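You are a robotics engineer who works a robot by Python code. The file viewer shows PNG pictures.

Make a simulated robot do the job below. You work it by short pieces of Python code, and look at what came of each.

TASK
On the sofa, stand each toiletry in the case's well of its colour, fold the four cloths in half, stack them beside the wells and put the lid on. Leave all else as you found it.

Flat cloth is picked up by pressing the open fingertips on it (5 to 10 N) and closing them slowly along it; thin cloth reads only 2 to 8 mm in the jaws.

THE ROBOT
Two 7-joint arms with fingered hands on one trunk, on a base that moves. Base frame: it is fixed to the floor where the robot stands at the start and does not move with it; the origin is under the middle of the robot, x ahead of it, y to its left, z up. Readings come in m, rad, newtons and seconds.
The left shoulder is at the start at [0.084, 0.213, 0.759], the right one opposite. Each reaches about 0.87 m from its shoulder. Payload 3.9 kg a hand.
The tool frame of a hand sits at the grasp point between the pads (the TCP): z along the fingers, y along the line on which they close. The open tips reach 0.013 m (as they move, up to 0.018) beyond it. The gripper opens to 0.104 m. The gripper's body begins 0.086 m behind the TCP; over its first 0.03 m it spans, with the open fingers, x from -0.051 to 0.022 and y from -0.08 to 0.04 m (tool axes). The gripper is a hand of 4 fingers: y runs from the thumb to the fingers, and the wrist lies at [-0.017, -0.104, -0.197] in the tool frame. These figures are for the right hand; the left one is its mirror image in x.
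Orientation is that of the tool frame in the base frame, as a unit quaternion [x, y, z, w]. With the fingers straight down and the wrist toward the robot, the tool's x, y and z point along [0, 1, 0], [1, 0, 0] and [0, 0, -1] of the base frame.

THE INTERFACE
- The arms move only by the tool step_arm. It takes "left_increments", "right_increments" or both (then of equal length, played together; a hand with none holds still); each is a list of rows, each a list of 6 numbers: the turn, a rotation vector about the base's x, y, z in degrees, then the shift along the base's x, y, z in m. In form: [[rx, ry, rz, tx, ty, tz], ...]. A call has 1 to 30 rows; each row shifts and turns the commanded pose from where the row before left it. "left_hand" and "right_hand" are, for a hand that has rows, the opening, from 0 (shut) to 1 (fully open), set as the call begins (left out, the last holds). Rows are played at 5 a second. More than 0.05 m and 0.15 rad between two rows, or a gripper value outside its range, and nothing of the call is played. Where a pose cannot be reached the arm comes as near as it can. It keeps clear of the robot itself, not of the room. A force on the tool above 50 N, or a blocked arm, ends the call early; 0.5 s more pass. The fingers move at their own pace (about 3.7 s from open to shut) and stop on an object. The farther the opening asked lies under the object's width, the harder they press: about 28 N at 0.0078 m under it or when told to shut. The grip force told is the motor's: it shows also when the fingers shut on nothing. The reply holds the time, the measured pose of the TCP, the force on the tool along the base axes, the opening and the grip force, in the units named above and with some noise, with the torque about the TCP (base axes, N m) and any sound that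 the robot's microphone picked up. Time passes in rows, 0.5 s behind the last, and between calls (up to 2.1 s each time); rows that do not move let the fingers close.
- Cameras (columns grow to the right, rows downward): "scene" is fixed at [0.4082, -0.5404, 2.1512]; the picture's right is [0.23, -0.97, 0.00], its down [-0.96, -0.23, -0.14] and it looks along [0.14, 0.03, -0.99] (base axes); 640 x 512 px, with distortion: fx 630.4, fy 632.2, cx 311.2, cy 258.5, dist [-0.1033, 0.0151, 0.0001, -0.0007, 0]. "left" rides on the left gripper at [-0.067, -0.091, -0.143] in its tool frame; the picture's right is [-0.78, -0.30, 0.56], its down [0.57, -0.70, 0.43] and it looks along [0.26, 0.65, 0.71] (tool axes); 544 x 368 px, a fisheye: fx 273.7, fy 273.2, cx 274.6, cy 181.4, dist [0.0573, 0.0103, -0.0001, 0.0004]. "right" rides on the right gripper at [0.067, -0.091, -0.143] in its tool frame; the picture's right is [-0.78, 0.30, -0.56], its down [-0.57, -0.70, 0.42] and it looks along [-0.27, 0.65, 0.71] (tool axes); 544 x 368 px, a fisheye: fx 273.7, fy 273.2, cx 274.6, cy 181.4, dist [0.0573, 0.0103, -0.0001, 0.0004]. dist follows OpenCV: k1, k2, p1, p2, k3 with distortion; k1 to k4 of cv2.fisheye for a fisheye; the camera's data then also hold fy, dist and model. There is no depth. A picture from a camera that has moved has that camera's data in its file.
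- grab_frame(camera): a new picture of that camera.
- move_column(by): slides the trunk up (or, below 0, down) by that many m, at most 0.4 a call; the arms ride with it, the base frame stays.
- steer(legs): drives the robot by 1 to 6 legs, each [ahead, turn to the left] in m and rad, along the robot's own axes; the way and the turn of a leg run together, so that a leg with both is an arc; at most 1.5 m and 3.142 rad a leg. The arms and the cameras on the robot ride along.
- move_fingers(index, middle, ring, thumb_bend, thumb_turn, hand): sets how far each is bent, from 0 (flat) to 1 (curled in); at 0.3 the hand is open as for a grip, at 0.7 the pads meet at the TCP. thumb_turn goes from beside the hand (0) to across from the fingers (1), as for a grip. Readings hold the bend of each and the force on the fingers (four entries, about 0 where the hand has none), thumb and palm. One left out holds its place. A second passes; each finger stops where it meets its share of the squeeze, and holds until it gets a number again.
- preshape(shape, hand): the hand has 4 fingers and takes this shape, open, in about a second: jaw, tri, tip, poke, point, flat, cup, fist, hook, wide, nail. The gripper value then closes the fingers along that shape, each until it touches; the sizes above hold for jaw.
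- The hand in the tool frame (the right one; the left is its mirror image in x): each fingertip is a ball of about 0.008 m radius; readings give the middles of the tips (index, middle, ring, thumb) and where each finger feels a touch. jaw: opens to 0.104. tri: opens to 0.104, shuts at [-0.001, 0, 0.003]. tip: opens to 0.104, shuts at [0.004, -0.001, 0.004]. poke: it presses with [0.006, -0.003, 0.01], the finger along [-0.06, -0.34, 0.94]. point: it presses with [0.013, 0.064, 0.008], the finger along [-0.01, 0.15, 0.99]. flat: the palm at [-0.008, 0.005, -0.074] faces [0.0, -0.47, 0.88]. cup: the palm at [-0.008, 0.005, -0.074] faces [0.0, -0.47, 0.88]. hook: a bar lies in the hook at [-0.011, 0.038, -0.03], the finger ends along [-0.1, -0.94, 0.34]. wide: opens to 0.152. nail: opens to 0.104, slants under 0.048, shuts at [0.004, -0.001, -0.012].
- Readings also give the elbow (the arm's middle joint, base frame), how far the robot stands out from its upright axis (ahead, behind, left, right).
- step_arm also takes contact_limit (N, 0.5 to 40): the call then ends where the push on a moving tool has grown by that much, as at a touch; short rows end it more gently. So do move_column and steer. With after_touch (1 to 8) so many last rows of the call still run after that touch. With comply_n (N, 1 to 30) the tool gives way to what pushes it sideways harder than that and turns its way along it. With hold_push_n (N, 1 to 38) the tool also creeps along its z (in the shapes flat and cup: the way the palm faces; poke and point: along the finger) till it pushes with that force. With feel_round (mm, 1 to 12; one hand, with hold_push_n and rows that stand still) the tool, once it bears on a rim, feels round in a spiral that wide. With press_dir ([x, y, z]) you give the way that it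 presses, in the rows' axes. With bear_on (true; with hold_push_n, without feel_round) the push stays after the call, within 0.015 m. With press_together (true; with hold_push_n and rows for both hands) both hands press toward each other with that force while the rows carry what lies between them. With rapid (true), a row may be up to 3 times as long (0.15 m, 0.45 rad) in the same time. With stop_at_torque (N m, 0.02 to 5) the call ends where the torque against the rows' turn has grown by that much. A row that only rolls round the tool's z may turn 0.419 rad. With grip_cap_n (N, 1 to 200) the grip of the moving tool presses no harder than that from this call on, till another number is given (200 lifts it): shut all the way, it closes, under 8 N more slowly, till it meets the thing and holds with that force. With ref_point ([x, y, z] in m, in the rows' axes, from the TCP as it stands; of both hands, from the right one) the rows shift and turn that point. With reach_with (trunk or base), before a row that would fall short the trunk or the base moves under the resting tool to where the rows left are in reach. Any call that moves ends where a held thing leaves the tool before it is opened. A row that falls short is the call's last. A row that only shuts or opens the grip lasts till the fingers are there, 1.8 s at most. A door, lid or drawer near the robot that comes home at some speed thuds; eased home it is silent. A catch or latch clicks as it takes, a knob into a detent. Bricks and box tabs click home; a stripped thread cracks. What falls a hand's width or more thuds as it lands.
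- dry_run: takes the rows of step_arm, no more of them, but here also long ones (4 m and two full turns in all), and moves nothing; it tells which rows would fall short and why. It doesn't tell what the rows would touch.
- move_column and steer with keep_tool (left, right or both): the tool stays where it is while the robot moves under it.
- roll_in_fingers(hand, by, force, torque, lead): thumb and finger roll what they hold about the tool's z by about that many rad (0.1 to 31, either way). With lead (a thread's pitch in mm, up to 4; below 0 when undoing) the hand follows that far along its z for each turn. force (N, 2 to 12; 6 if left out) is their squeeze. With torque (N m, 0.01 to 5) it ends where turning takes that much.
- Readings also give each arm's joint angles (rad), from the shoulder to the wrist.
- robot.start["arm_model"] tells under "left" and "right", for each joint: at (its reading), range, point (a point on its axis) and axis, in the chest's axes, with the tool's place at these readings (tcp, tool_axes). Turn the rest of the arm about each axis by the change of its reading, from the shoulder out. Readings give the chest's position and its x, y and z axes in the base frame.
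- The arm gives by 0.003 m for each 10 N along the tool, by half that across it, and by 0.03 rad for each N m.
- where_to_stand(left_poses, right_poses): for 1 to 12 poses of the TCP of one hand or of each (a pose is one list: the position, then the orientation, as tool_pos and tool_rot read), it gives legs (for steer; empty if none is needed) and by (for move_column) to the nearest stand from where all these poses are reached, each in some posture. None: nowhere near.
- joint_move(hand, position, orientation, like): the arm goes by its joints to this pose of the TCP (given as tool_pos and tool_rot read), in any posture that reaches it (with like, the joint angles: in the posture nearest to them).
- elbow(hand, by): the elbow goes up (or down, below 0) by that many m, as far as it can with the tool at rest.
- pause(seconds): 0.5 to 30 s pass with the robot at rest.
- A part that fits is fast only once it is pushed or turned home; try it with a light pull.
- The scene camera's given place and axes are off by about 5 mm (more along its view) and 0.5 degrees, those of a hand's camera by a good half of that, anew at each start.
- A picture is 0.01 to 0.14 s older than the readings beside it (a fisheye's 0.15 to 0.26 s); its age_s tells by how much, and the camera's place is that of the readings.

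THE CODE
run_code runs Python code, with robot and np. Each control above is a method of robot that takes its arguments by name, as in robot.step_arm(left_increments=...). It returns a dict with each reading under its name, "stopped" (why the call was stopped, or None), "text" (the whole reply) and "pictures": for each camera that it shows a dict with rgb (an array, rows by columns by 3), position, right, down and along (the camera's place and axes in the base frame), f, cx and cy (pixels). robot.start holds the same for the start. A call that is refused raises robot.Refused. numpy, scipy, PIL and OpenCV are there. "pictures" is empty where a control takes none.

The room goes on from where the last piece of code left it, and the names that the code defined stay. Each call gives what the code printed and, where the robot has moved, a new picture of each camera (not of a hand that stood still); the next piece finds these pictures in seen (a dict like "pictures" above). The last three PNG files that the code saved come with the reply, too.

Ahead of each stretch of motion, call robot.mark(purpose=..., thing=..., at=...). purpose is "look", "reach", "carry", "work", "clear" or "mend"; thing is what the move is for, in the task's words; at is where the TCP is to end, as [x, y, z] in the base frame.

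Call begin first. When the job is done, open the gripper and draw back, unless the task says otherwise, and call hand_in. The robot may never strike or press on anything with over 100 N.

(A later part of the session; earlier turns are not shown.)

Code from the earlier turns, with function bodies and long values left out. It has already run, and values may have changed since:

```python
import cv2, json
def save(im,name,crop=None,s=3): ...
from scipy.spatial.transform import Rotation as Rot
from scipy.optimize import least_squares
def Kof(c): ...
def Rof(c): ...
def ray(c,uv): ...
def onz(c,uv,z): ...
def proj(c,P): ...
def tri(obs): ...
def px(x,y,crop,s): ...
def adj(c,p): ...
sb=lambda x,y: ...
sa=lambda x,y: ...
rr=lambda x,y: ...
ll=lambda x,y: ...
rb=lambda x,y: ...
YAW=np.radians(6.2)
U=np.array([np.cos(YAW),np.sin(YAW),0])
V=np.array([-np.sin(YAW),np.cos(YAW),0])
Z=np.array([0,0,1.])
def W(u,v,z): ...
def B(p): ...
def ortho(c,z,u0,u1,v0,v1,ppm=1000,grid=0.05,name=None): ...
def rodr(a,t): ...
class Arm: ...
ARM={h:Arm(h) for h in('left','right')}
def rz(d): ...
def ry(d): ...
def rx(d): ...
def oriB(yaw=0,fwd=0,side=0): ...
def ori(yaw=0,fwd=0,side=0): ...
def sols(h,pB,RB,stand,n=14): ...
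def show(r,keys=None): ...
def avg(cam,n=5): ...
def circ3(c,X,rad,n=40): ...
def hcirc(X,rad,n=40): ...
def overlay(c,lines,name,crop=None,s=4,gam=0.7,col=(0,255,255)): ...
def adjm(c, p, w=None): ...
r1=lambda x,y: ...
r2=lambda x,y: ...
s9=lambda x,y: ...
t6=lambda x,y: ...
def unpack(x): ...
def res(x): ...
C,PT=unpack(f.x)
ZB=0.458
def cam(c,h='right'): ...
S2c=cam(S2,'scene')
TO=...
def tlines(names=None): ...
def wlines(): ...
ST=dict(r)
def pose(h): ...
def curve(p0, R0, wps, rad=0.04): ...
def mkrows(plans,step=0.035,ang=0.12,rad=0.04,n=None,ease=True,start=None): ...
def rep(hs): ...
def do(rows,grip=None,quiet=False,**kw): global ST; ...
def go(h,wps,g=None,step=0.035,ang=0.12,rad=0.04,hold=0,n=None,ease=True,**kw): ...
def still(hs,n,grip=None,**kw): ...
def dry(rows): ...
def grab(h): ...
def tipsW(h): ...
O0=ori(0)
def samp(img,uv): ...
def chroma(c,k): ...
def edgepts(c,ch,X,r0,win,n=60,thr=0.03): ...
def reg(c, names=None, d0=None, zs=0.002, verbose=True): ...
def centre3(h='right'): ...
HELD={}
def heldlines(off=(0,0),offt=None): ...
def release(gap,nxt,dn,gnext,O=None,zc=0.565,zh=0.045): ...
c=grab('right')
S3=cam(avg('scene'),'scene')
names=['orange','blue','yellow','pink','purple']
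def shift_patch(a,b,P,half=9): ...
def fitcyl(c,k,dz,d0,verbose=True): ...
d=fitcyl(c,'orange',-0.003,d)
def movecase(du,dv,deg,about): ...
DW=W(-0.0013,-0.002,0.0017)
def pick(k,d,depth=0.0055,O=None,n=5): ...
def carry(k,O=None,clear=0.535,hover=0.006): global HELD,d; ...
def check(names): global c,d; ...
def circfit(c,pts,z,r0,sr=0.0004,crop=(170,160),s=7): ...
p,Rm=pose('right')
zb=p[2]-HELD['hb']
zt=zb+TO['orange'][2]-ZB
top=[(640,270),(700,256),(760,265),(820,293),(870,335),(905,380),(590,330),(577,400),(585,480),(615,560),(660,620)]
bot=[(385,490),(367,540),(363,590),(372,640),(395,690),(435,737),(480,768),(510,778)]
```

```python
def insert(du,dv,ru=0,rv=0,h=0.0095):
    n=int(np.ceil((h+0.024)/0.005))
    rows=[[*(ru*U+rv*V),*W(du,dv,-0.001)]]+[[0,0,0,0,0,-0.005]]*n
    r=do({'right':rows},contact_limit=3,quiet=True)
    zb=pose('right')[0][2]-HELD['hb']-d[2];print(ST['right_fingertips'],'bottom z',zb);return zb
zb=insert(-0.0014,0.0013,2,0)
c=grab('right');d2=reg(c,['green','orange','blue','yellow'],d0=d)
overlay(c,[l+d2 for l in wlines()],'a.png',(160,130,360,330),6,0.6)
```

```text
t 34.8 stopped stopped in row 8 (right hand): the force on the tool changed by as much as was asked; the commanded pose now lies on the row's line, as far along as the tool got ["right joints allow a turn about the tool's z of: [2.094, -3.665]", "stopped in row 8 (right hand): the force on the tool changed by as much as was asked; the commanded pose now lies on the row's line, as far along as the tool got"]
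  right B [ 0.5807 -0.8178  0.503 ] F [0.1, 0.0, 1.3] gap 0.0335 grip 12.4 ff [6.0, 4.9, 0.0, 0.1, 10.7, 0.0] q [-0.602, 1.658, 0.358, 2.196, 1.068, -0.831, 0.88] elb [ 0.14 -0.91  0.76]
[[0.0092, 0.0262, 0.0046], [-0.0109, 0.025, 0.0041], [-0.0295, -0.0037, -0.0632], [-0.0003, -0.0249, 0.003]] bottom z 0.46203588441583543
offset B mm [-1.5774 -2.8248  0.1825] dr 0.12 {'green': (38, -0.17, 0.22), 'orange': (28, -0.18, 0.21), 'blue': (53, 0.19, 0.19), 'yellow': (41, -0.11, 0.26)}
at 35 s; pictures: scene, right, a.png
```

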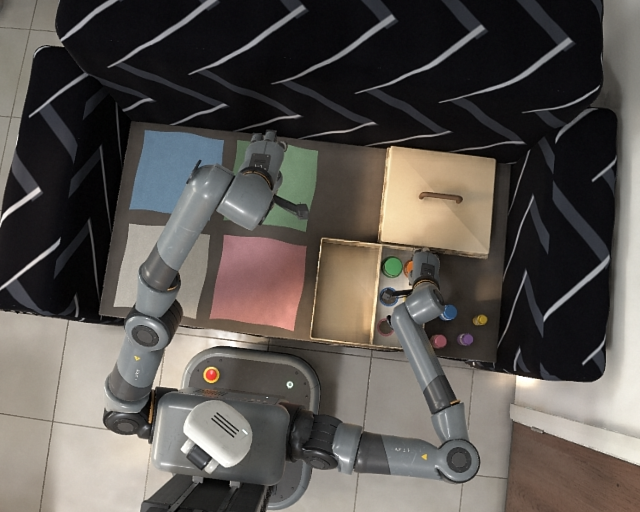

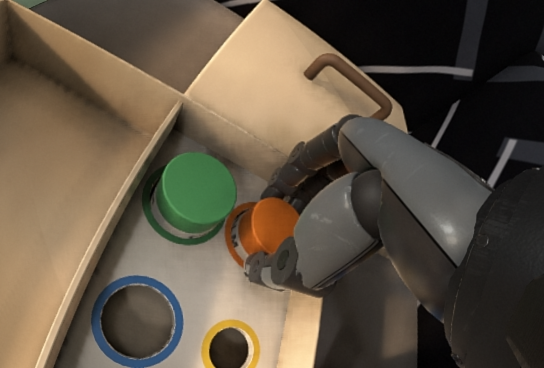

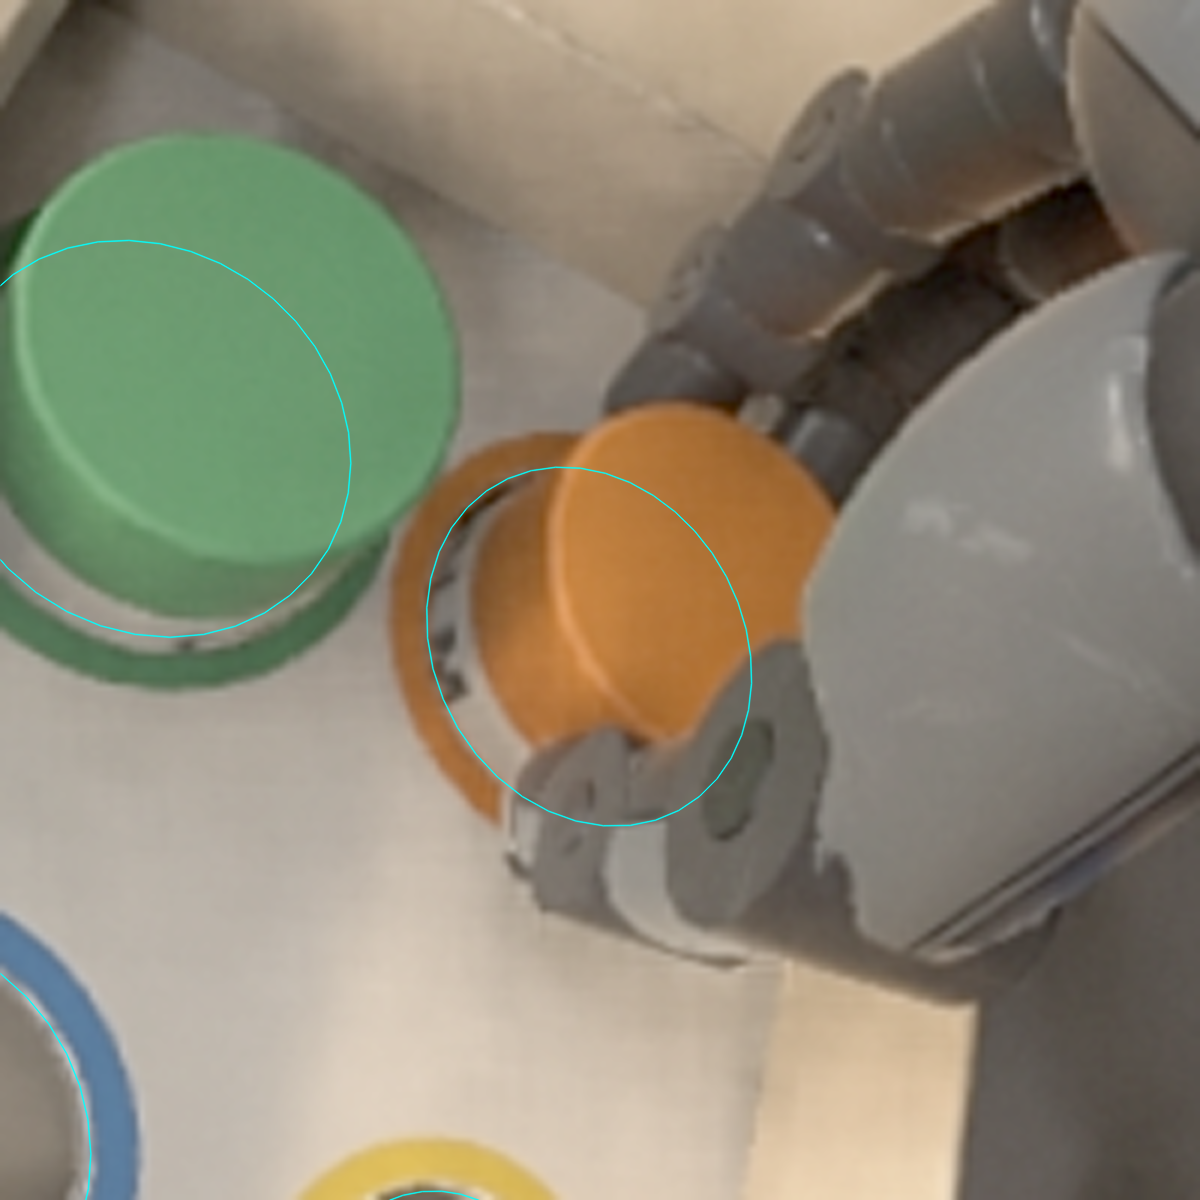

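```python
def release(gap,nxt,dn,gnext,O=None,zc=0.565,zh=0.045,back=0.0):
    k=HELD['k'];p,Rm=pose('right');O=O0 if O is None else O
    robot.mark(purpose='clear',thing=k+' toiletry',at=[p[0],p[1],zc])
    do({'right':[[0,0,0,*(-back*U/2)]]*2+[[0]*6]+[[0,0,0,0,0,0.008],[0,0,0,0,0,0.017]]},{'right':gap/0.104},quiet=True)
    if nxt is None: return
    u,v,zt=TO[nxt][:3];tg=W(u-0.001,v,zt+zh)+dn;p,Rm=pose('right')
    robot.mark(purpose='reach',thing=nxt+' toiletry',at=list(W(u,v,zt-0.02)))
    zc=max(zc,tg[2]+0.012)
    go('right',[(np.r_[p[:2],zc],Rm),(np.r_[tg[:2],zc],O),(tg,O)],g=gnext/0.104,rad=0.04)
d=W(-0.0025,-0.0022,-0.001)
release(0.044,'blue',d,0.056,zh=0.03,back=0.002)
c=grab('right');d=reg(c,d0=d,names=['green','orange','blue','yellow','pink','purple'])
db=fitcyl(c,'blue',d[2],d)
overlay(c,[l+d for l in tlines(['blue','yellow','pink','purple'])+wlines()]+[circ3(c,t,0.008) for t in tipsW('right')],'a.png',(40,100,400,368),4,0.6)
```

```text
t 38.1 stopped None ["right joints allow a turn about the tool's z of: [2.967, -3.316]"]
  right B [ 0.4774 -0.9197  0.557 ] F [0.2, 0.2, -0.3] gap 0.0537 grip 0.1 ff [0.0, 0.0, 0.0, 0.1, 0.0, 0.0] q [-0.761, 1.14, 0.888, 2.211, 1.377, -1.183, 0.129] elb [ 0.03 -0.89  0.67]
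offset B mm [-3.0352 -2.9171 -4.9178] dr -0.04 {'green': (39, -0.04, 0.57), 'orange': (43, 0.12, 0.42), 'blue': (60, -0.0, 0.15), 'yellow': (60, -0.08, 0.22), 'pink': (48, 0.02, 0.4), 'purple': (60, 0.1, 0.26)}
blue off [-3.7262 -3.8269 -4.9178] dr 0.43 [28, 28] 0.34
at 38 s; pictures: scene, right, a.png
```

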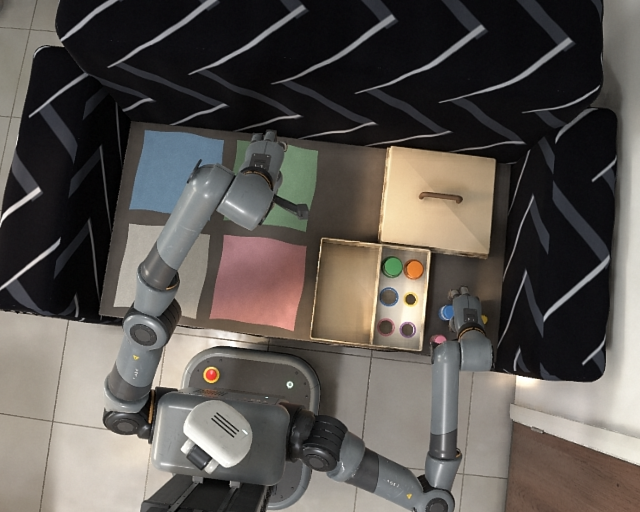

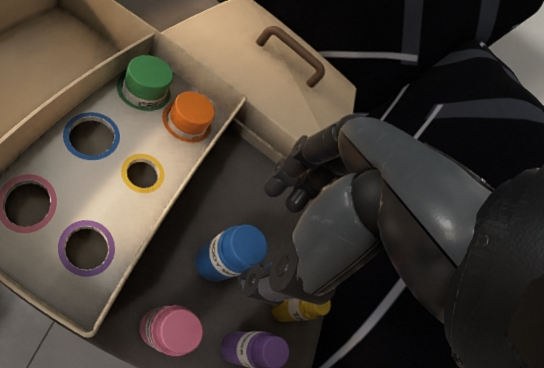

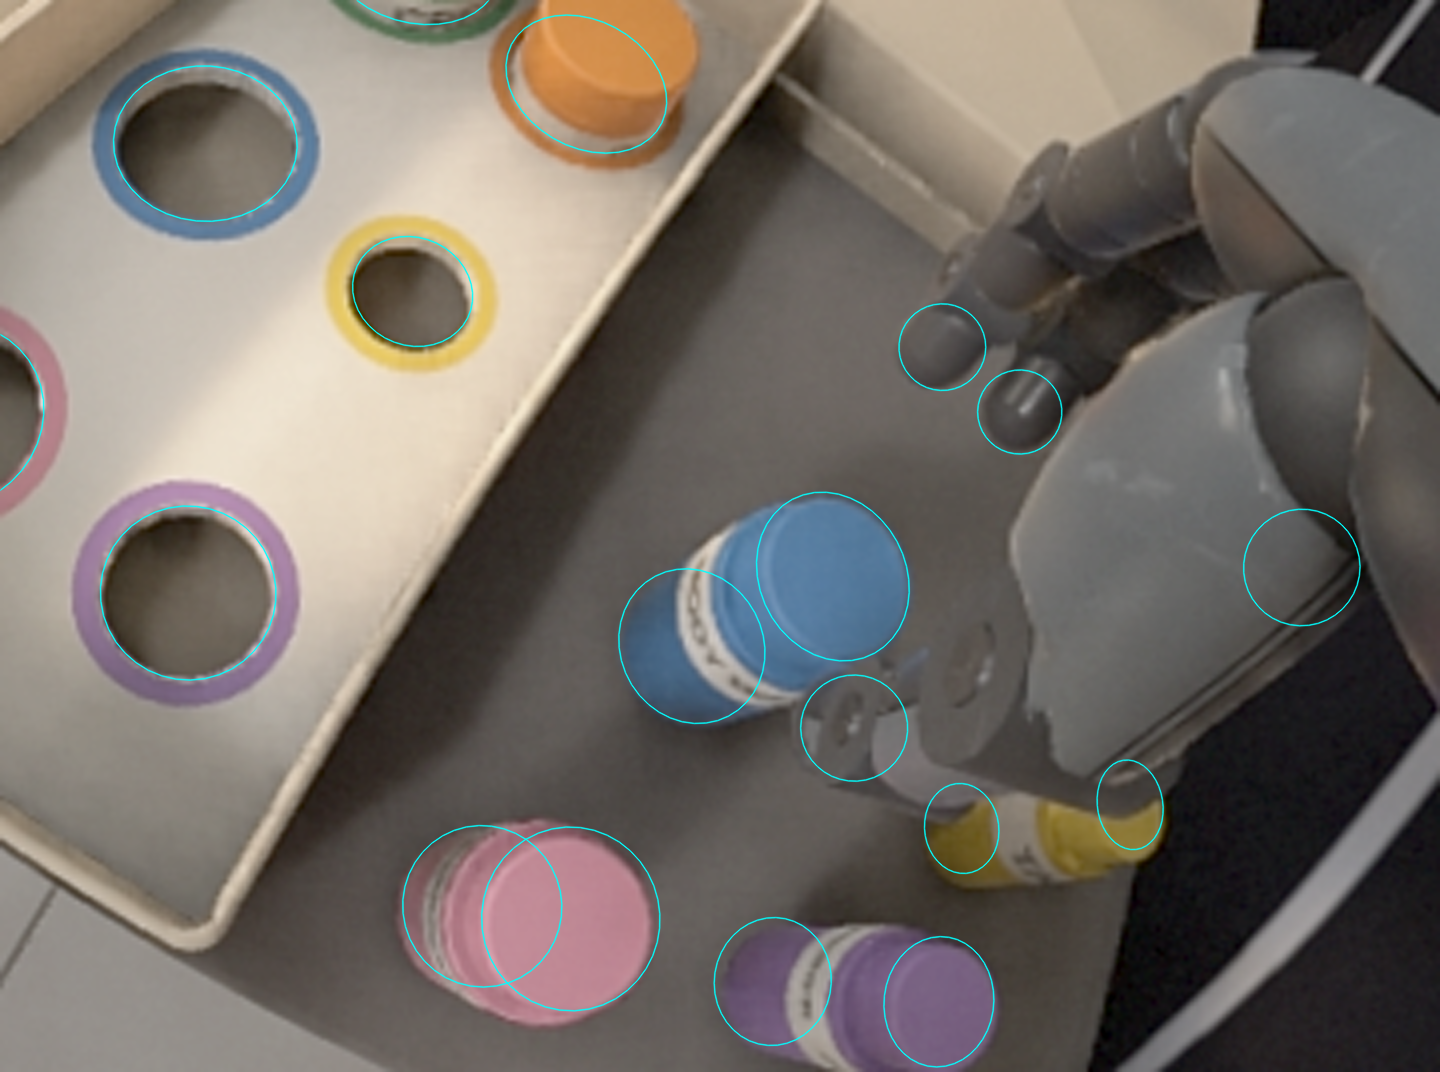

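```python
def pick(k,d,depth=0.0055,O=None,n=4):
    O=O0 if O is None else O;u,v,zt=TO[k][:3];tg=W(u,v,zt-depth)+d-O@np.array([0,0.0014,0])
    go('right',[(tg+[0,0,0.02],O),(tg,O)],step=0.02,quiet=True)
    still(['right'],n,{'right':(2*TO[k][3]-0.014)/0.104},grip_cap_n=12)
    print(ST['right_fingertips'],centre3())
TO['blue'][4]=0.016;TO['pink'][4]=0.0138;TO['yellow'][4]=0.0095;TO['purple'][4]=0.012
d=W(-0.0036,-0.0032,-0.0035);DW=W(-0.0018,-0.0025,0.0)
pick('blue',d,0.021)
assert ST['right_finger_gap']>0.026 and ST['right_gripper_force']>8
carry('blue',O0)
e=check(['green','orange','blue','yellow','pink','purple'])
```

```text
t 41.0 stopped None ["right joints allow a turn about the tool's z of: [2.443, -3.316]"]
  right B [ 0.4769 -0.9205  0.503 ] F [0.1, 0.1, -0.1] gap 0.0319 grip 8.7 ff [4.5, 2.7, 0.1, 0.0, 7.1, 0.1] q [-0.791, 1.114, 0.752, 2.204, 1.285, -1.056, 0.119] elb [ 0.03 -0.88  0.66]
[[0.0089, 0.0257, 0.004], [-0.0112, 0.0225, 0.0027], [-0.0295, -0.0063, -0.0627], [0.0, -0.0241, 0.0027]] (array([0.0025, 0.0011, 0.    ]), np.float64(0.025371638009440433))
t 43.9 stopped None ["right joints allow a turn about the tool's z of: [0.0, -3.665]"]
  right B [ 0.502  -0.7652  0.5372] F [0.0, 0.0, -0.8] gap 0.0311 grip 11.8 ff [6.1, 4.0, 0.1, 0.0, 10.0, 0.1] q [-1.168, 1.499, 0.96, 2.512, 1.093, -0.878, 0.796] elb [ 0.07 -0.9   0.77]
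offset B mm [-0.6745 -1.9415  1.2368] dr -0.01 {'green': (20, -0.88, 0.88), 'blue': (37, -0.11, 0.14), 'yellow': (21, 0.42, 0.42), 'pink': (46, 0.21, 0.29), 'purple': (29, -0.02, 0.16)}
bottom-well mm [ 0.6453 -0.9049  5.0038] [[0.0089, 0.0257, 0.004], [-0.0113, 0.022, 0.0036], [-0.0302, -0.0035, -0.065], [0.0001, -0.0224, 0.0031]]
at 44 s; pictures: scene, right, a.png, b.png
```

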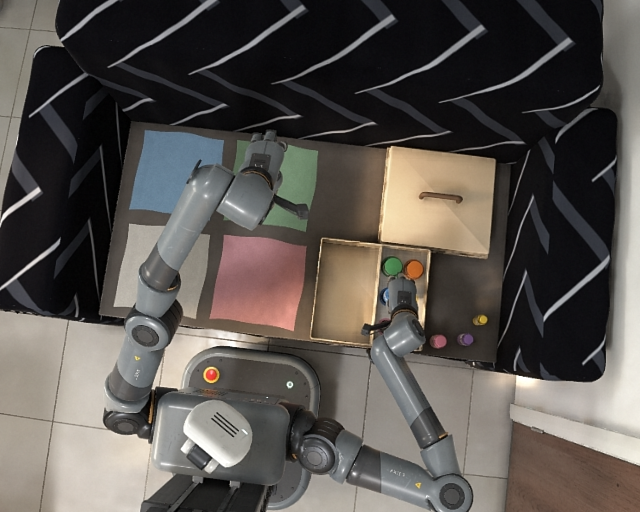

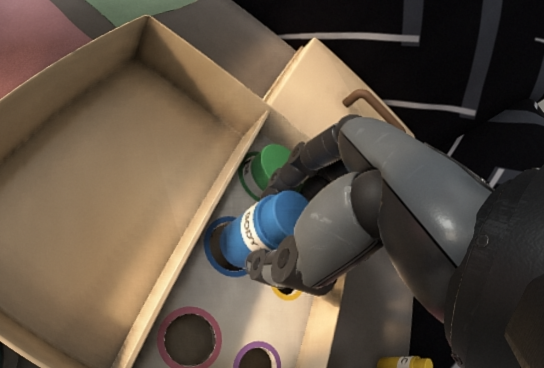

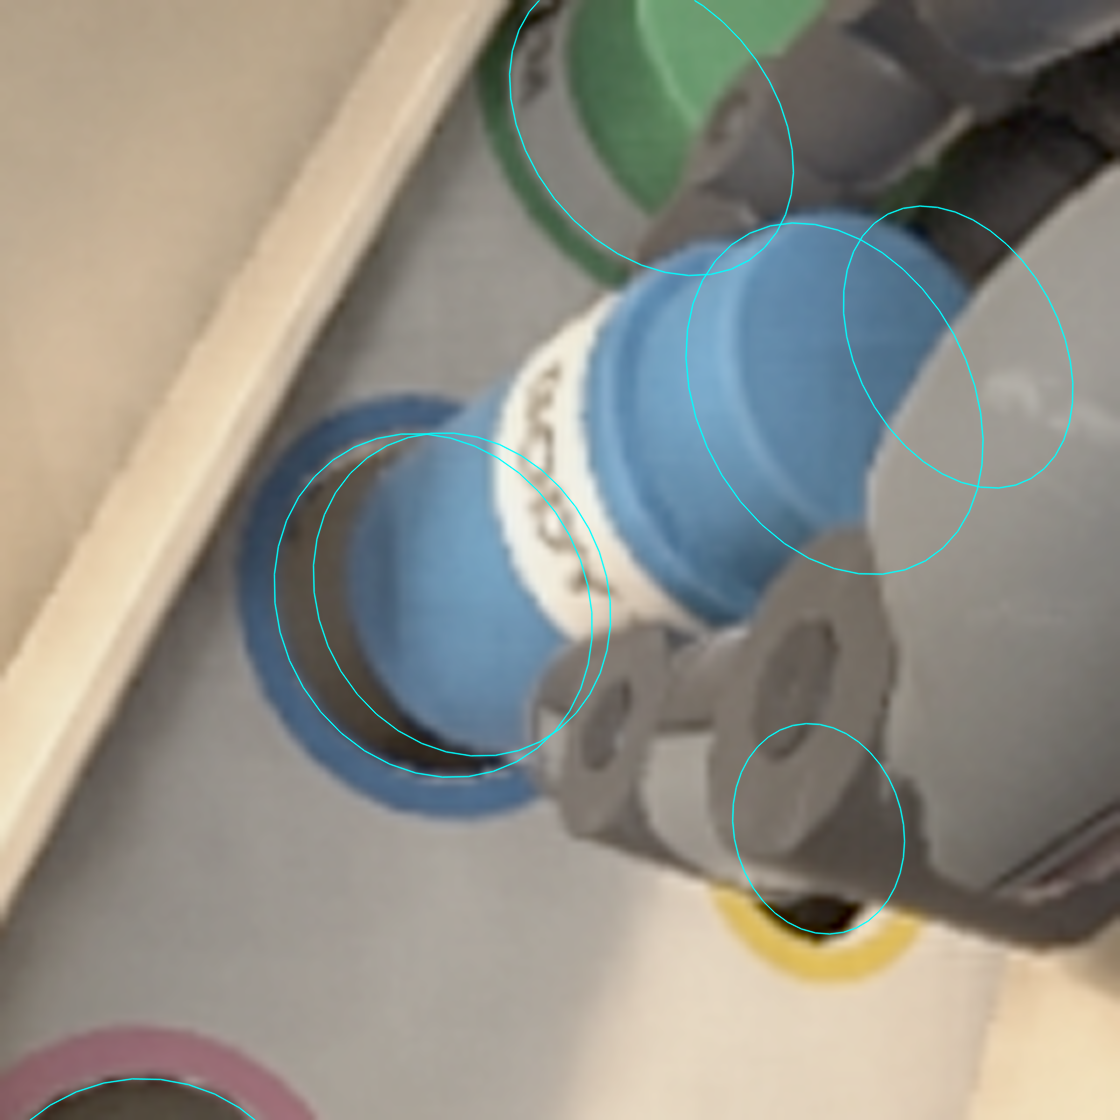

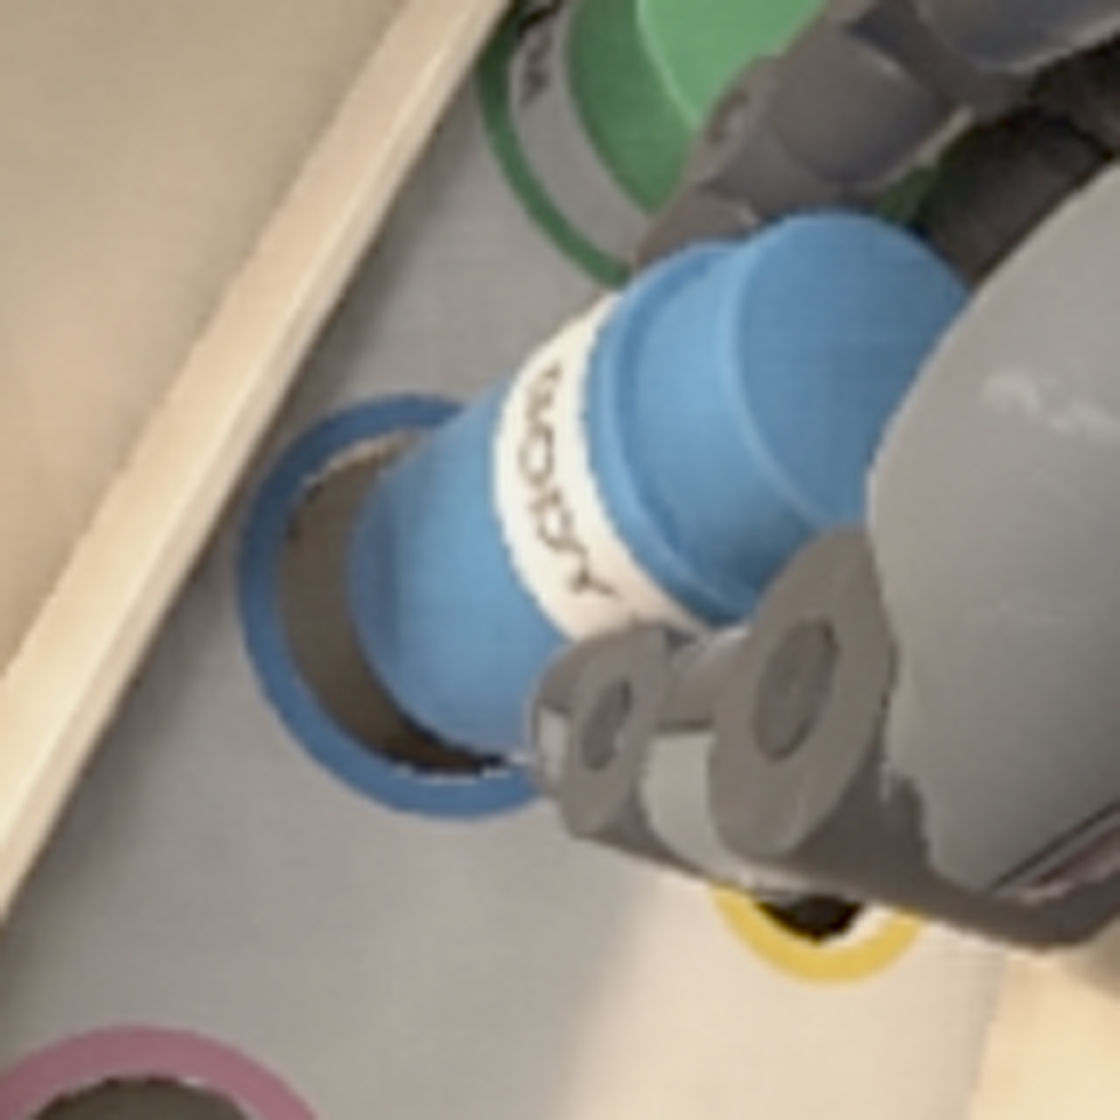

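```python
def fitheld(top,bot):
    k=HELD['k'];p,Rm=pose('right');zb=p[2]-HELD['hb'];zt=zb+TO[k][2]-ZB
    for dz in(-0.002,0,0.002):
        X,rad,er=circfit(c,top,zt+dz,TO[k][4]);a=B(X-PT['w'+k]-d)*1000
        X,rad2,er2=circfit(c,bot,zb+dz,TO[k][3]-0.0005);b=B(X-PT['w'+k]-d)*1000
        print(dz,'top',a.round(1),round(rad*1000,1),round(er,2),'bot',b.round(1),round(rad2*1000,1),round(er2,2),'tcp',(B(p-PT['w'+k]-d)*1000).round(1))
fitheld([(750,240),(790,215),(840,210),(890,225),(940,260),(968,292),(733,300),(731,350),(746,420),(782,487),(822,523)],[(385,468),(358,510),(347,570),(355,625),(380,680),(420,725),(470,750),(510,755)])
print(Rot.from_matrix(pose('right')[1]@O0.T).as_rotvec(degrees=True))
for nm in(['blue','pink','purple','yellow'],['blue']): reg(c,nm,d0=W(-0.0018,-0.0025,0),zs=0.002)
print(ST['chest position'])
```

```text
-0.002 top [ 6.2 -4.8 73. ] 16.3 0.21 bot [ 3.8 -5.1  3. ] 19.3 0.13 tcp [-1.3 -3.7 53.5]
0 top [ 4.5 -3.7 75. ] 16.0 0.21 bot [ 2.8 -4.4  5. ] 19.1 0.13 tcp [-1.3 -3.7 53.5]
0.002 top [ 2.9 -2.6 77. ] 15.8 0.21 bot [ 1.8 -3.7  7. ] 19.0 0.12 tcp [-1.3 -3.7 53.5]
[-0.0853  0.0765  0.1237]
offset B mm [-0.6772 -1.9216  1.13  ] dr 0.02 {'blue': (38, -0.16, 0.2), 'pink': (46, 0.17, 0.27), 'purple': (29, -0.07, 0.13), 'yellow': (21, 0.36, 0.36)}
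offset B mm [-0.0811 -2.5244  0.1857] dr 0.12 {'blue': (38, 0.04, 0.11)}
[0.1265, -0.391, 0.7244]
at 44 s; pictures: none, as the robot has not moved
```

```python
dry({'right':[[0,0,0,*W(-0.0022,0.0037,-0.001)]]+[[0,0,0,0,0,-0.005]]*6})
def stand(zc=None):
    cp=B(ST['chest position']);ax=ST['chest axes'][0];return (cp[0],cp[1],np.degrees(np.arctan2(ax[1],ax[0])-YAW),cp[2] if zc is None else zc)
print(stand())
def track(h,wps,st,q):
    u0,v0,hd,zc=st;A=ARM[h];out=[]
    for pB,RB in wps:
        q,e=A.ik(rz(-hd)@(np.array(pB)-[u0,v0,zc]),rz(-hd)@RB,q,200,0.01);out.append((q,e,rz(hd)@A.fk(q)[2][3]+[u0,v0,zc]))
    return out
for zc in(0.725,0.80,0.85,0.90,0.95):
    print(zc)
    for n,p in[('blue',(0.502,-0.76,0.51)),('yellow',(0.474,-1.005,0.5)),('ywell',(0.505,-0.818,0.58)),('purple',(0.418,-0.97,0.5)),('puw hi',(0.425,-0.818,0.59)),('pink',(0.405,-0.9,0.5)),('pw hi',(0.424,-0.76,0.59)),('pw',(0.424,-0.76,0.51))]:
        (q,e,el),=track('right',[(p,oriB(0))],stand(zc),ST['right_joint angles']);print('  ',n,q.round(2),round(e,4),el.round(2))
```

```text
right hand would fall short: row 1 (row 1: joint 1, 4 at its end (1 is at the shoulder); short by 0.005 m and 0.0 rad; another posture of the arm reaches the last pose; with reach_with the robot looks for a place from which the rows are in reach)
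right fingertips at the last pose, as now bent (base frame): [[0.602, -0.691, 0.502], [0.601, -0.711, 0.503], [0.578, -0.733, 0.571], [0.555, -0.705, 0.503]]
(np.float64(0.08353234886144296), np.float64(-0.40237494540998725), np.float64(0.38063114436494133), np.float64(0.7244))
0.725
   blue [-1.14  1.52  0.82  2.5   0.96 -0.82  0.87] 0.0004 [ 0.08 -0.9   0.77]
   yellow [-1.09  1.37  0.89  1.9   1.66 -0.8  -0.14] 0.0001 [ 0.04 -0.9   0.75]
   ywell [-1.14  1.43  1.12  2.4   1.36 -0.96  0.54] 0.0003 [ 0.05 -0.9   0.77]
   purple [-1.12  1.11  0.96  2.14  1.53 -0.9  -0.11] 0.0 [-0.02 -0.87  0.71]
   puw hi [-1.14  1.16  1.24  2.5   1.53 -1.11  0.33] 0.0223 [-0.01 -0.87  0.73]
   pink [-1.13  0.98  0.93  2.4   1.35 -0.94  0.07] 0.0 [-0.04 -0.84  0.69]
   pw hi [-1.14  1.32  1.26  2.5   1.57 -1.12  0.48] 0.0551 [ 0.03 -0.89  0.76]
   pw [-1.14  1.33  0.86  2.5   1.21 -0.88  0.54] 0.057 [ 0.03 -0.89  0.75]
0.8
   blue [-1.07  1.64  0.46  2.4   0.59 -0.64  1.13] 0.0002 [ 0.1  -0.91  0.85]
   yellow [-1.06  1.45  0.64  1.85  1.65 -0.57 -0.16] 0.0003 [ 0.06 -0.9   0.82]
   ywell [-1.14  1.46  0.84  2.39  1.1  -0.77  0.64] 0.0002 [ 0.06 -0.9   0.84]
   purple [-1.1   1.15  0.72  2.09  1.43 -0.7  -0.11] 0.0001 [-0.01 -0.87  0.78]
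   puw hi [-1.14  1.14  0.92  2.5   1.26 -0.92  0.35] 0.0237 [-0.01 -0.87  0.8 ]
   pink [-1.12  1.01  0.67  2.33  1.16 -0.74  0.09] 0.0 [-0.04 -0.85  0.77]
   pw hi [-1.14  1.33  0.89  2.5   1.25 -0.89  0.53] 0.0577 [ 0.03 -0.89  0.82]
   pw [-1.14  1.35  0.42  2.5   0.55 -0.65  0.88] 0.0289 [ 0.03 -0.89  0.81]
0.85
   blue [-0.86  1.79  0.07  2.29  0.25 -0.5   1.48] 0.0002 [ 0.14 -0.91  0.91]
   yellow [-0.99  1.55  0.4   1.78  1.7  -0.39 -0.18] 0.0002 [ 0.09 -0.91  0.88]
   ywell [-1.11  1.52  0.62  2.33  0.9  -0.64  0.77] 0.0 [ 0.07 -0.9   0.89]
   purple [-1.09  1.23  0.55  2.02  1.39 -0.53 -0.09] 0.0002 [ 0.01 -0.88  0.84]
   puw hi [-1.14  1.13  0.69  2.5   1.01 -0.8   0.43] 0.013 [-0.02 -0.87  0.84]
   pink [-1.11  1.08  0.49  2.25  1.03 -0.58  0.17] 0.0 [-0.02 -0.86  0.82]
   pw hi [-1.14  1.35  0.59  2.5   0.84 -0.72  0.72] 0.0447 [ 0.03 -0.89  0.86]
   pw [-1.12  1.33  0.23  2.49  0.29 -0.62  1.02] 0.0 [ 0.02 -0.89  0.85]
0.9
   blue [-0.31  1.68 -0.57  2.21  0.1  -0.51  1.52] 0.0 [ 0.15 -0.92  0.91]
   yellow [-0.73  1.6   0.04  1.71  1.74 -0.27 -0.21] 0.0001 [ 0.11 -0.91  0.91]
   ywell [-1.01  1.6   0.35  2.25  0.65 -0.5   0.97] 0.0 [ 0.1  -0.91  0.94]
   purple [-1.06  1.4   0.31  1.93  1.34 -0.28  0.02] 0.0003 [ 0.04 -0.9   0.91]
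   puw hi [-1.14  1.15  0.48  2.47  0.74 -0.68  0.55] 0.0001 [-0.02 -0.87  0.88]
   pink [-1.07  1.19  0.28  2.13  0.84 -0.39  0.34] 0.0001 [-0.   -0.88  0.87]
   pw hi [-1.14  1.34  0.34  2.5   0.42 -0.64  0.95] 0.016 [ 0.02 -0.89  0.91]
   pw [-0.94  1.34 -0.04  2.35  0.08 -0.56  1.16] 0.0003 [ 0.04 -0.89  0.88]
0.95
   blue [-0.25  1.47 -0.66  2.08  0.05 -0.53  1.4 ] 0.0002 [ 0.14 -0.91  0.9 ]
   yellow [-0.03  1.72 -1.02  1.62  1.08  0.14  0.57] 0.0003 [ 0.17 -0.91  0.97]
   ywell [-0.73  1.65 -0.08  2.14  0.36 -0.4   1.24] 0.0 [ 0.12 -0.91  0.97]
   purple [-0.86  1.49 -0.07  1.81  1.06 -0.07  0.32] 0.0001 [ 0.08 -0.91  0.95]
   puw hi [-1.1   1.25  0.27  2.35  0.5  -0.52  0.75] 0.0 [ 0.01 -0.88  0.94]
   pink [-0.93  1.24  0.03  1.99  0.6  -0.26  0.56] 0.0002 [ 0.02 -0.88  0.91]
   pw hi [-1.05  1.33  0.12  2.43  0.21 -0.6   1.07] 0.0 [ 0.03 -0.89  0.94]
   pw [-0.76  1.29 -0.28  2.21 -0.06 -0.52  1.23] 0.0001 [ 0.05 -0.89  0.89]
at 44 s; pictures: scene
```

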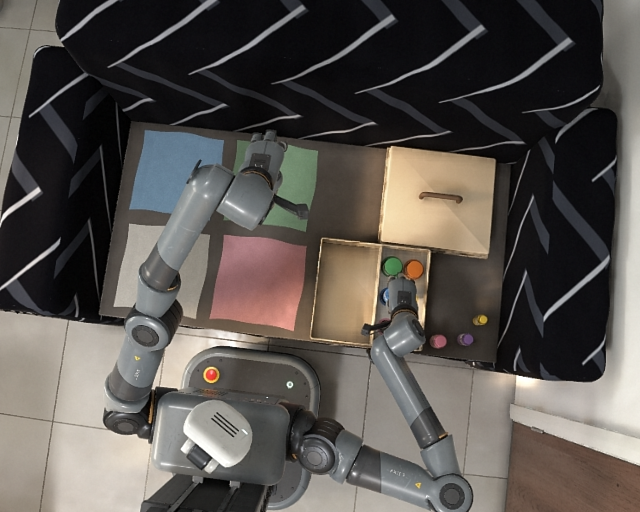

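```python
rows={'right':[[0,0,6,*W(-0.001,0.0012,0)],[0,0,6,*W(-0.001,0.0018,-0.001)]]}
dry({'right':rows['right']+[[0,0,0,0,0,-0.005]]*6})
do(rows)
e=check(['blue','yellow','pink','purple'])
fitheld([(750,240),(790,215),(840,210),(890,225),(940,260),(968,292),(733,300),(731,350),(746,420),(782,487),(822,523)],[(385,468),(358,510),(347,570),(355,625),(380,680),(420,725),(470,750),(510,755)])
```

```text
every row is in reach
right fingertips at the last pose, as now bent (base frame): [[0.599, -0.687, 0.502], [0.603, -0.707, 0.503], [0.584, -0.733, 0.571], [0.557, -0.71, 0.503]]
t 44.8 stopped None ["right joints allow a turn about the tool's z of: [0.0, -3.491]"]
  right B [ 0.4996 -0.7621  0.5357] F [0.5, 0.0, -1.1] gap 0.0311 grip 11.8 ff [6.2, 3.9, 0.1, 0.0, 10.0, 0.0] q [-1.019, 1.438, 0.88, 2.484, 1.283, -0.88, 0.445] elb [ 0.06 -0.9   0.75]
offset B mm [-0.1767 -2.4007  1.0294] dr 0.07 {'blue': (34, -0.0, 0.12), 'yellow': (31, 0.01, 0.11), 'pink': (60, 0.02, 0.11), 'purple': (26, -0.08, 0.1)}
bottom-well mm [-2.8657  2.9757  3.7157] [[0.0089, 0.0257, 0.004], [-0.0113, 0.022, 0.0036], [-0.0302, -0.0035, -0.065], [0.0001, -0.0224, 0.0031]]
-0.002 top [ 3.5  0.2 71.7] 16.3 0.21 bot [ 1.3 -0.4  1.7] 19.3 0.14 tcp [-4.2 -0.2 52.2]
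0 top [ 1.7  0.9 73.7] 16.1 0.21 bot [0.2 0.  3.7] 19.1 0.13 tcp [-4.2 -0.2 52.2]
0.002 top [-0.2  1.7 75.7] 15.8 0.21 bot [-0.9  0.5  5.7] 19.0 0.12 tcp [-4.2 -0.2 52.2]
at 45 s; pictures: scene, right, a.png, b.png
```

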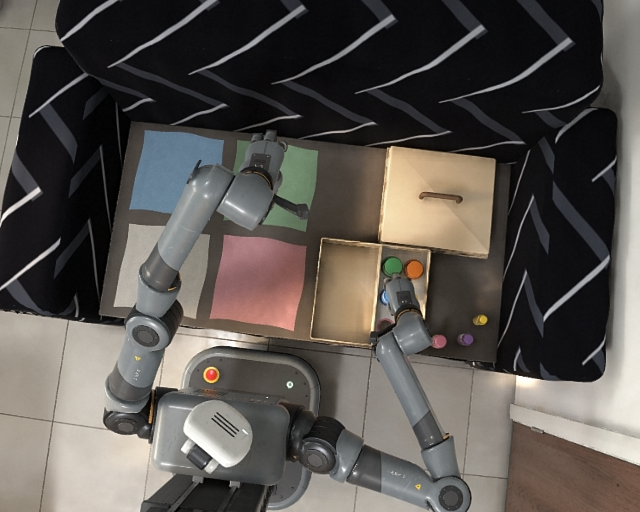

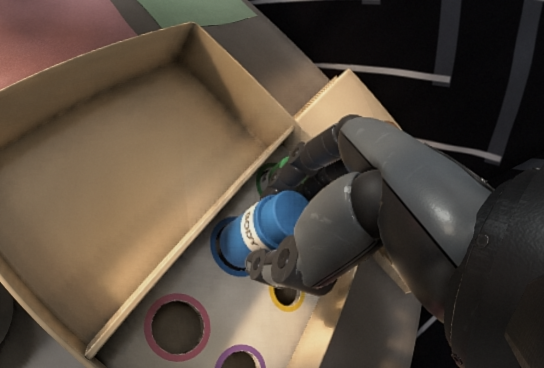

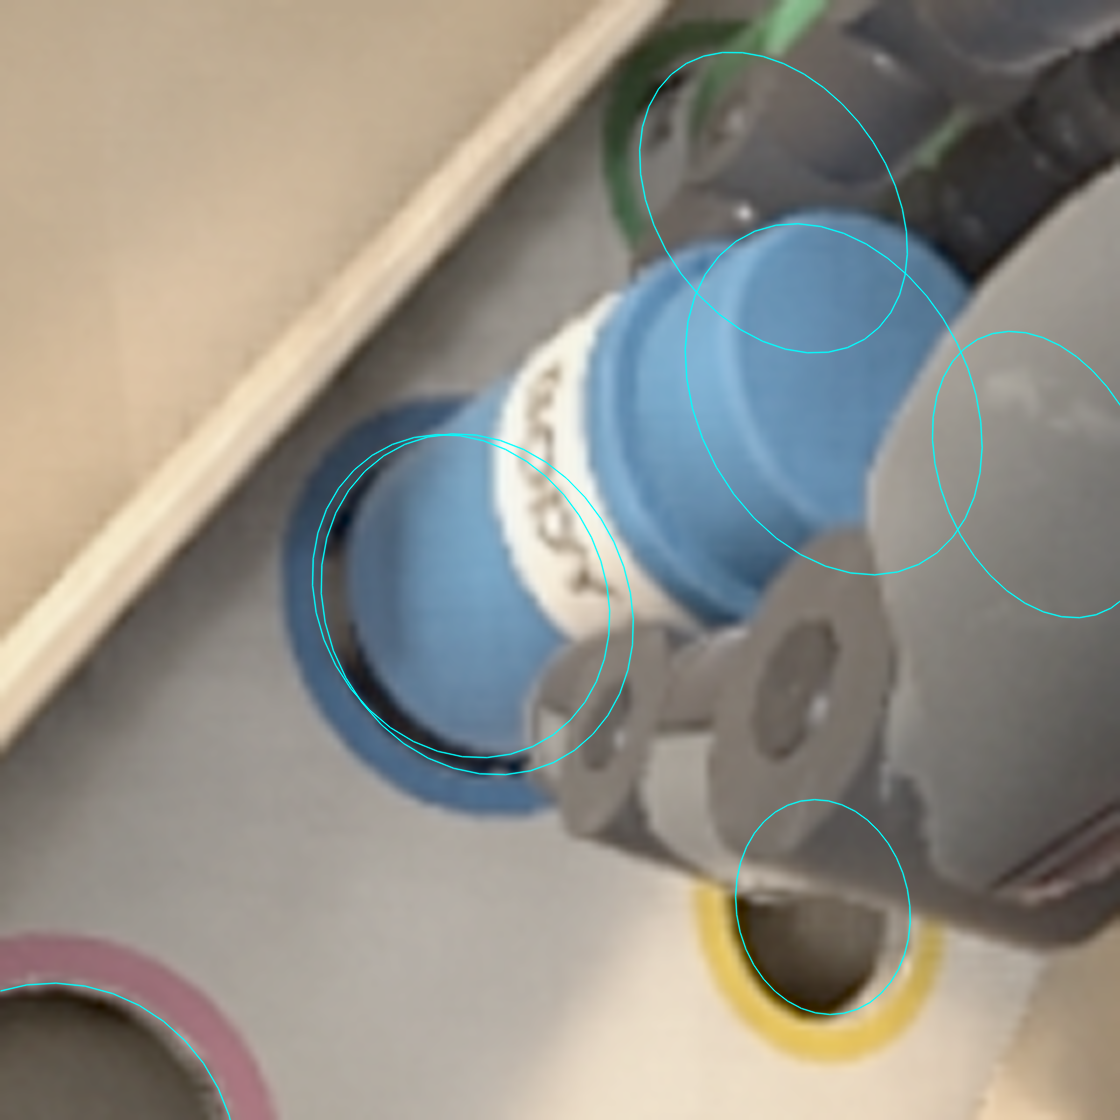

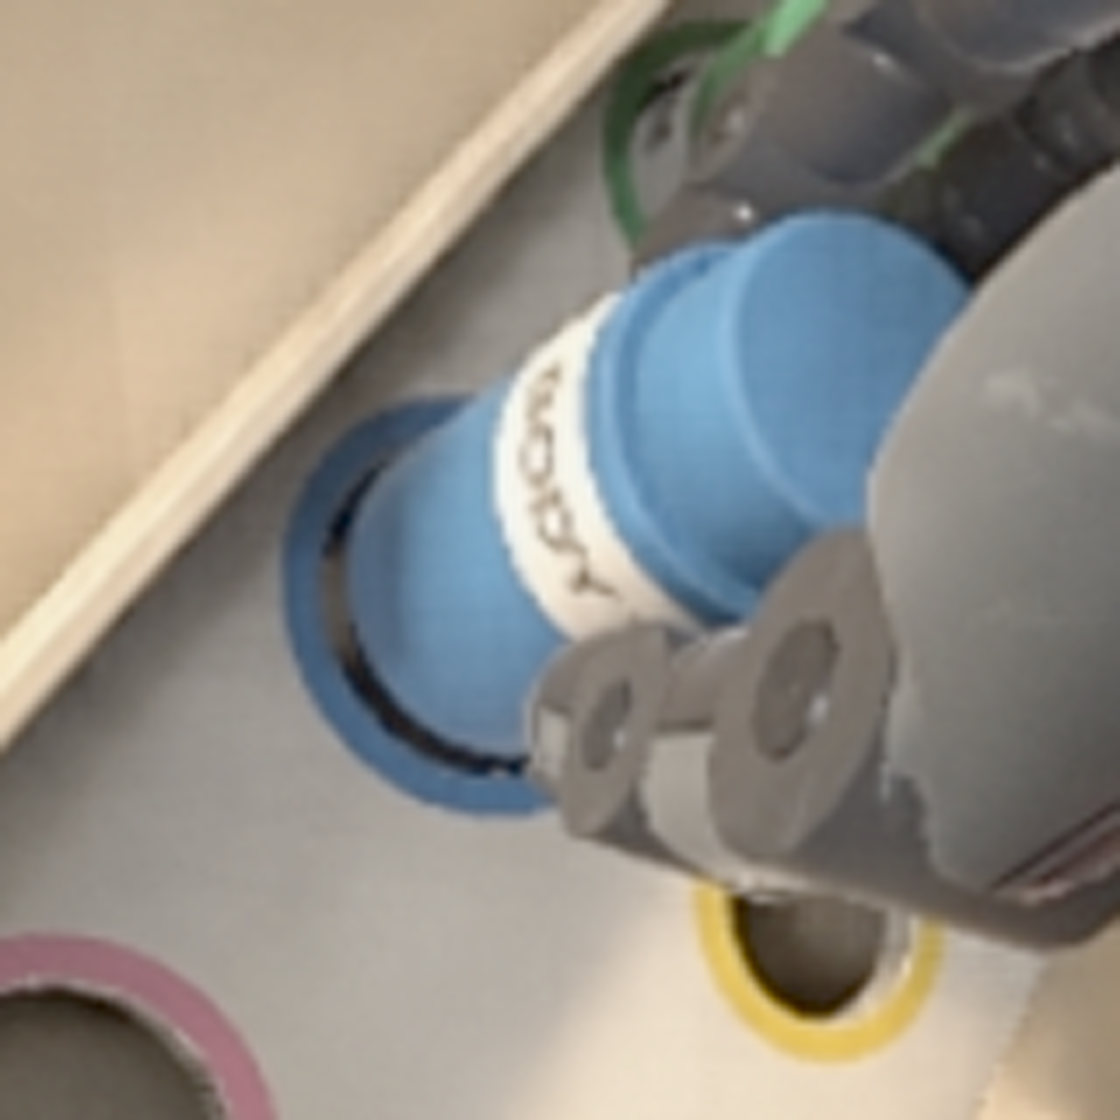

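```python
zb=insert(0.0003,-0.0002,h=0.004)
assert zb<0.468
def release(gap,nxt,dn,gnext,O=None,zc=0.565,zh=0.045,back=0.0,up=0.025):
    k=HELD['k'];p,Rm=pose('right');O=O0 if O is None else O
    robot.mark(purpose='clear',thing=k+' toiletry',at=[p[0],p[1],zc])
    do({'right':[[0,0,0,*(-back*U/2)]]*2+[[0]*6]+[[0,0,0,0,0,0.008],[0,0,0,0,0,up-0.008]]},{'right':gap/0.104},quiet=True)
    if nxt is None: return
    u,v,zt=TO[nxt][:3];tg=W(u-0.001,v,zt+zh)+dn;p,Rm=pose('right')
    robot.mark(purpose='reach',thing=nxt+' toiletry',at=list(W(u,v,zt-0.02)))
    zc=max(zc,tg[2]+0.012)
    go('right',[(np.r_[p[:2],zc],Rm),(np.r_[tg[:2],zc],O),(tg,O)],g=gnext/0.104,rad=0.04)
d=W(-0.0035,-0.002,-0.003)
release(0.048,'yellow',d,0.042,zh=0.035,up=0.03)
r=robot.move_column(by=0.24,keep_tool='right');ST={**ST,**r};print(r['stopped'],r['chest position']);rep(['right'])
c=grab('right');d=reg(c,d0=d,names=['orange','blue','yellow','pink','purple'])
db=fitcyl(c,'yellow',d[2],d)
overlay(c,[l+d for l in tlines(['yellow','pink','purple'])+wlines()]+[circ3(c,t,0.008) for t in tipsW('right')],'a.png',(0,100,360,368),4,0.6)
```

```text
t 47.1 stopped stopped in row 7 (right hand): the force on the tool changed by as much as was asked; the commanded pose now lies on the row's line, as far along as the tool got ["right joints allow a turn about the tool's z of: [0.175, -3.665]", "stopped in row 7 (right hand): the force on the tool changed by as much as was asked; the commanded pose now lies on the row's line, as far along as the tool got"]
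  right B [ 0.4999 -0.7619  0.5074] F [-0.1, 0.0, -0.5] gap 0.0311 grip 11.8 ff [6.5, 3.9, 0.0, 0.0, 10.3, 0.0] q [-0.836, 1.36, 0.639, 2.478, 1.164, -0.918, 0.428] elb [ 0.06 -0.9   0.71]
[[0.0091, 0.0239, 0.0044], [-0.0113, 0.022, 0.0036], [-0.0302, -0.0035, -0.065], [0.0001, -0.0224, 0.0031]] bottom z 0.45787063861078703
t 51.9 stopped None ["right joints allow a turn about the tool's z of: [3.491, -1.745]"]
  right B [ 0.4703 -1.0074  0.5537] F [0.2, 0.4, -0.2] gap 0.0413 grip 0.1 ff [0.1, 0.1, 0.0, 0.0, 0.1, 0.1] q [-0.796, 1.227, 0.934, 1.92, 1.552, -1.141, -0.133] elb [ 0.04 -0.89  0.69]
None [0.1268, -0.3908, 0.9637]
  right B [ 0.4696 -1.0073  0.5531] F [0.0, 0.2, -0.2] gap 0.0413 grip 0.0 ff [0.0, 0.1, 0.0, 0.0, 0.0, 0.1] q [-0.581, 1.096, 0.267, 1.7, 1.321, -0.682, -0.26] elb [ 0.06 -0.88  0.86]
offset B mm [-3.4125 -0.2551 -3.0631] dr -0.11 {'orange': (27, -0.19, 0.44), 'blue': (40, 0.09, 0.14), 'yellow': (60, -0.06, 0.26), 'purple': (22, -0.01, 0.12)}
yellow off [-5.6605 -1.5053 -3.0631] dr 1.48 [25, 24] 0.11
at 56 s; pictures: scene, right, left, a.png
```

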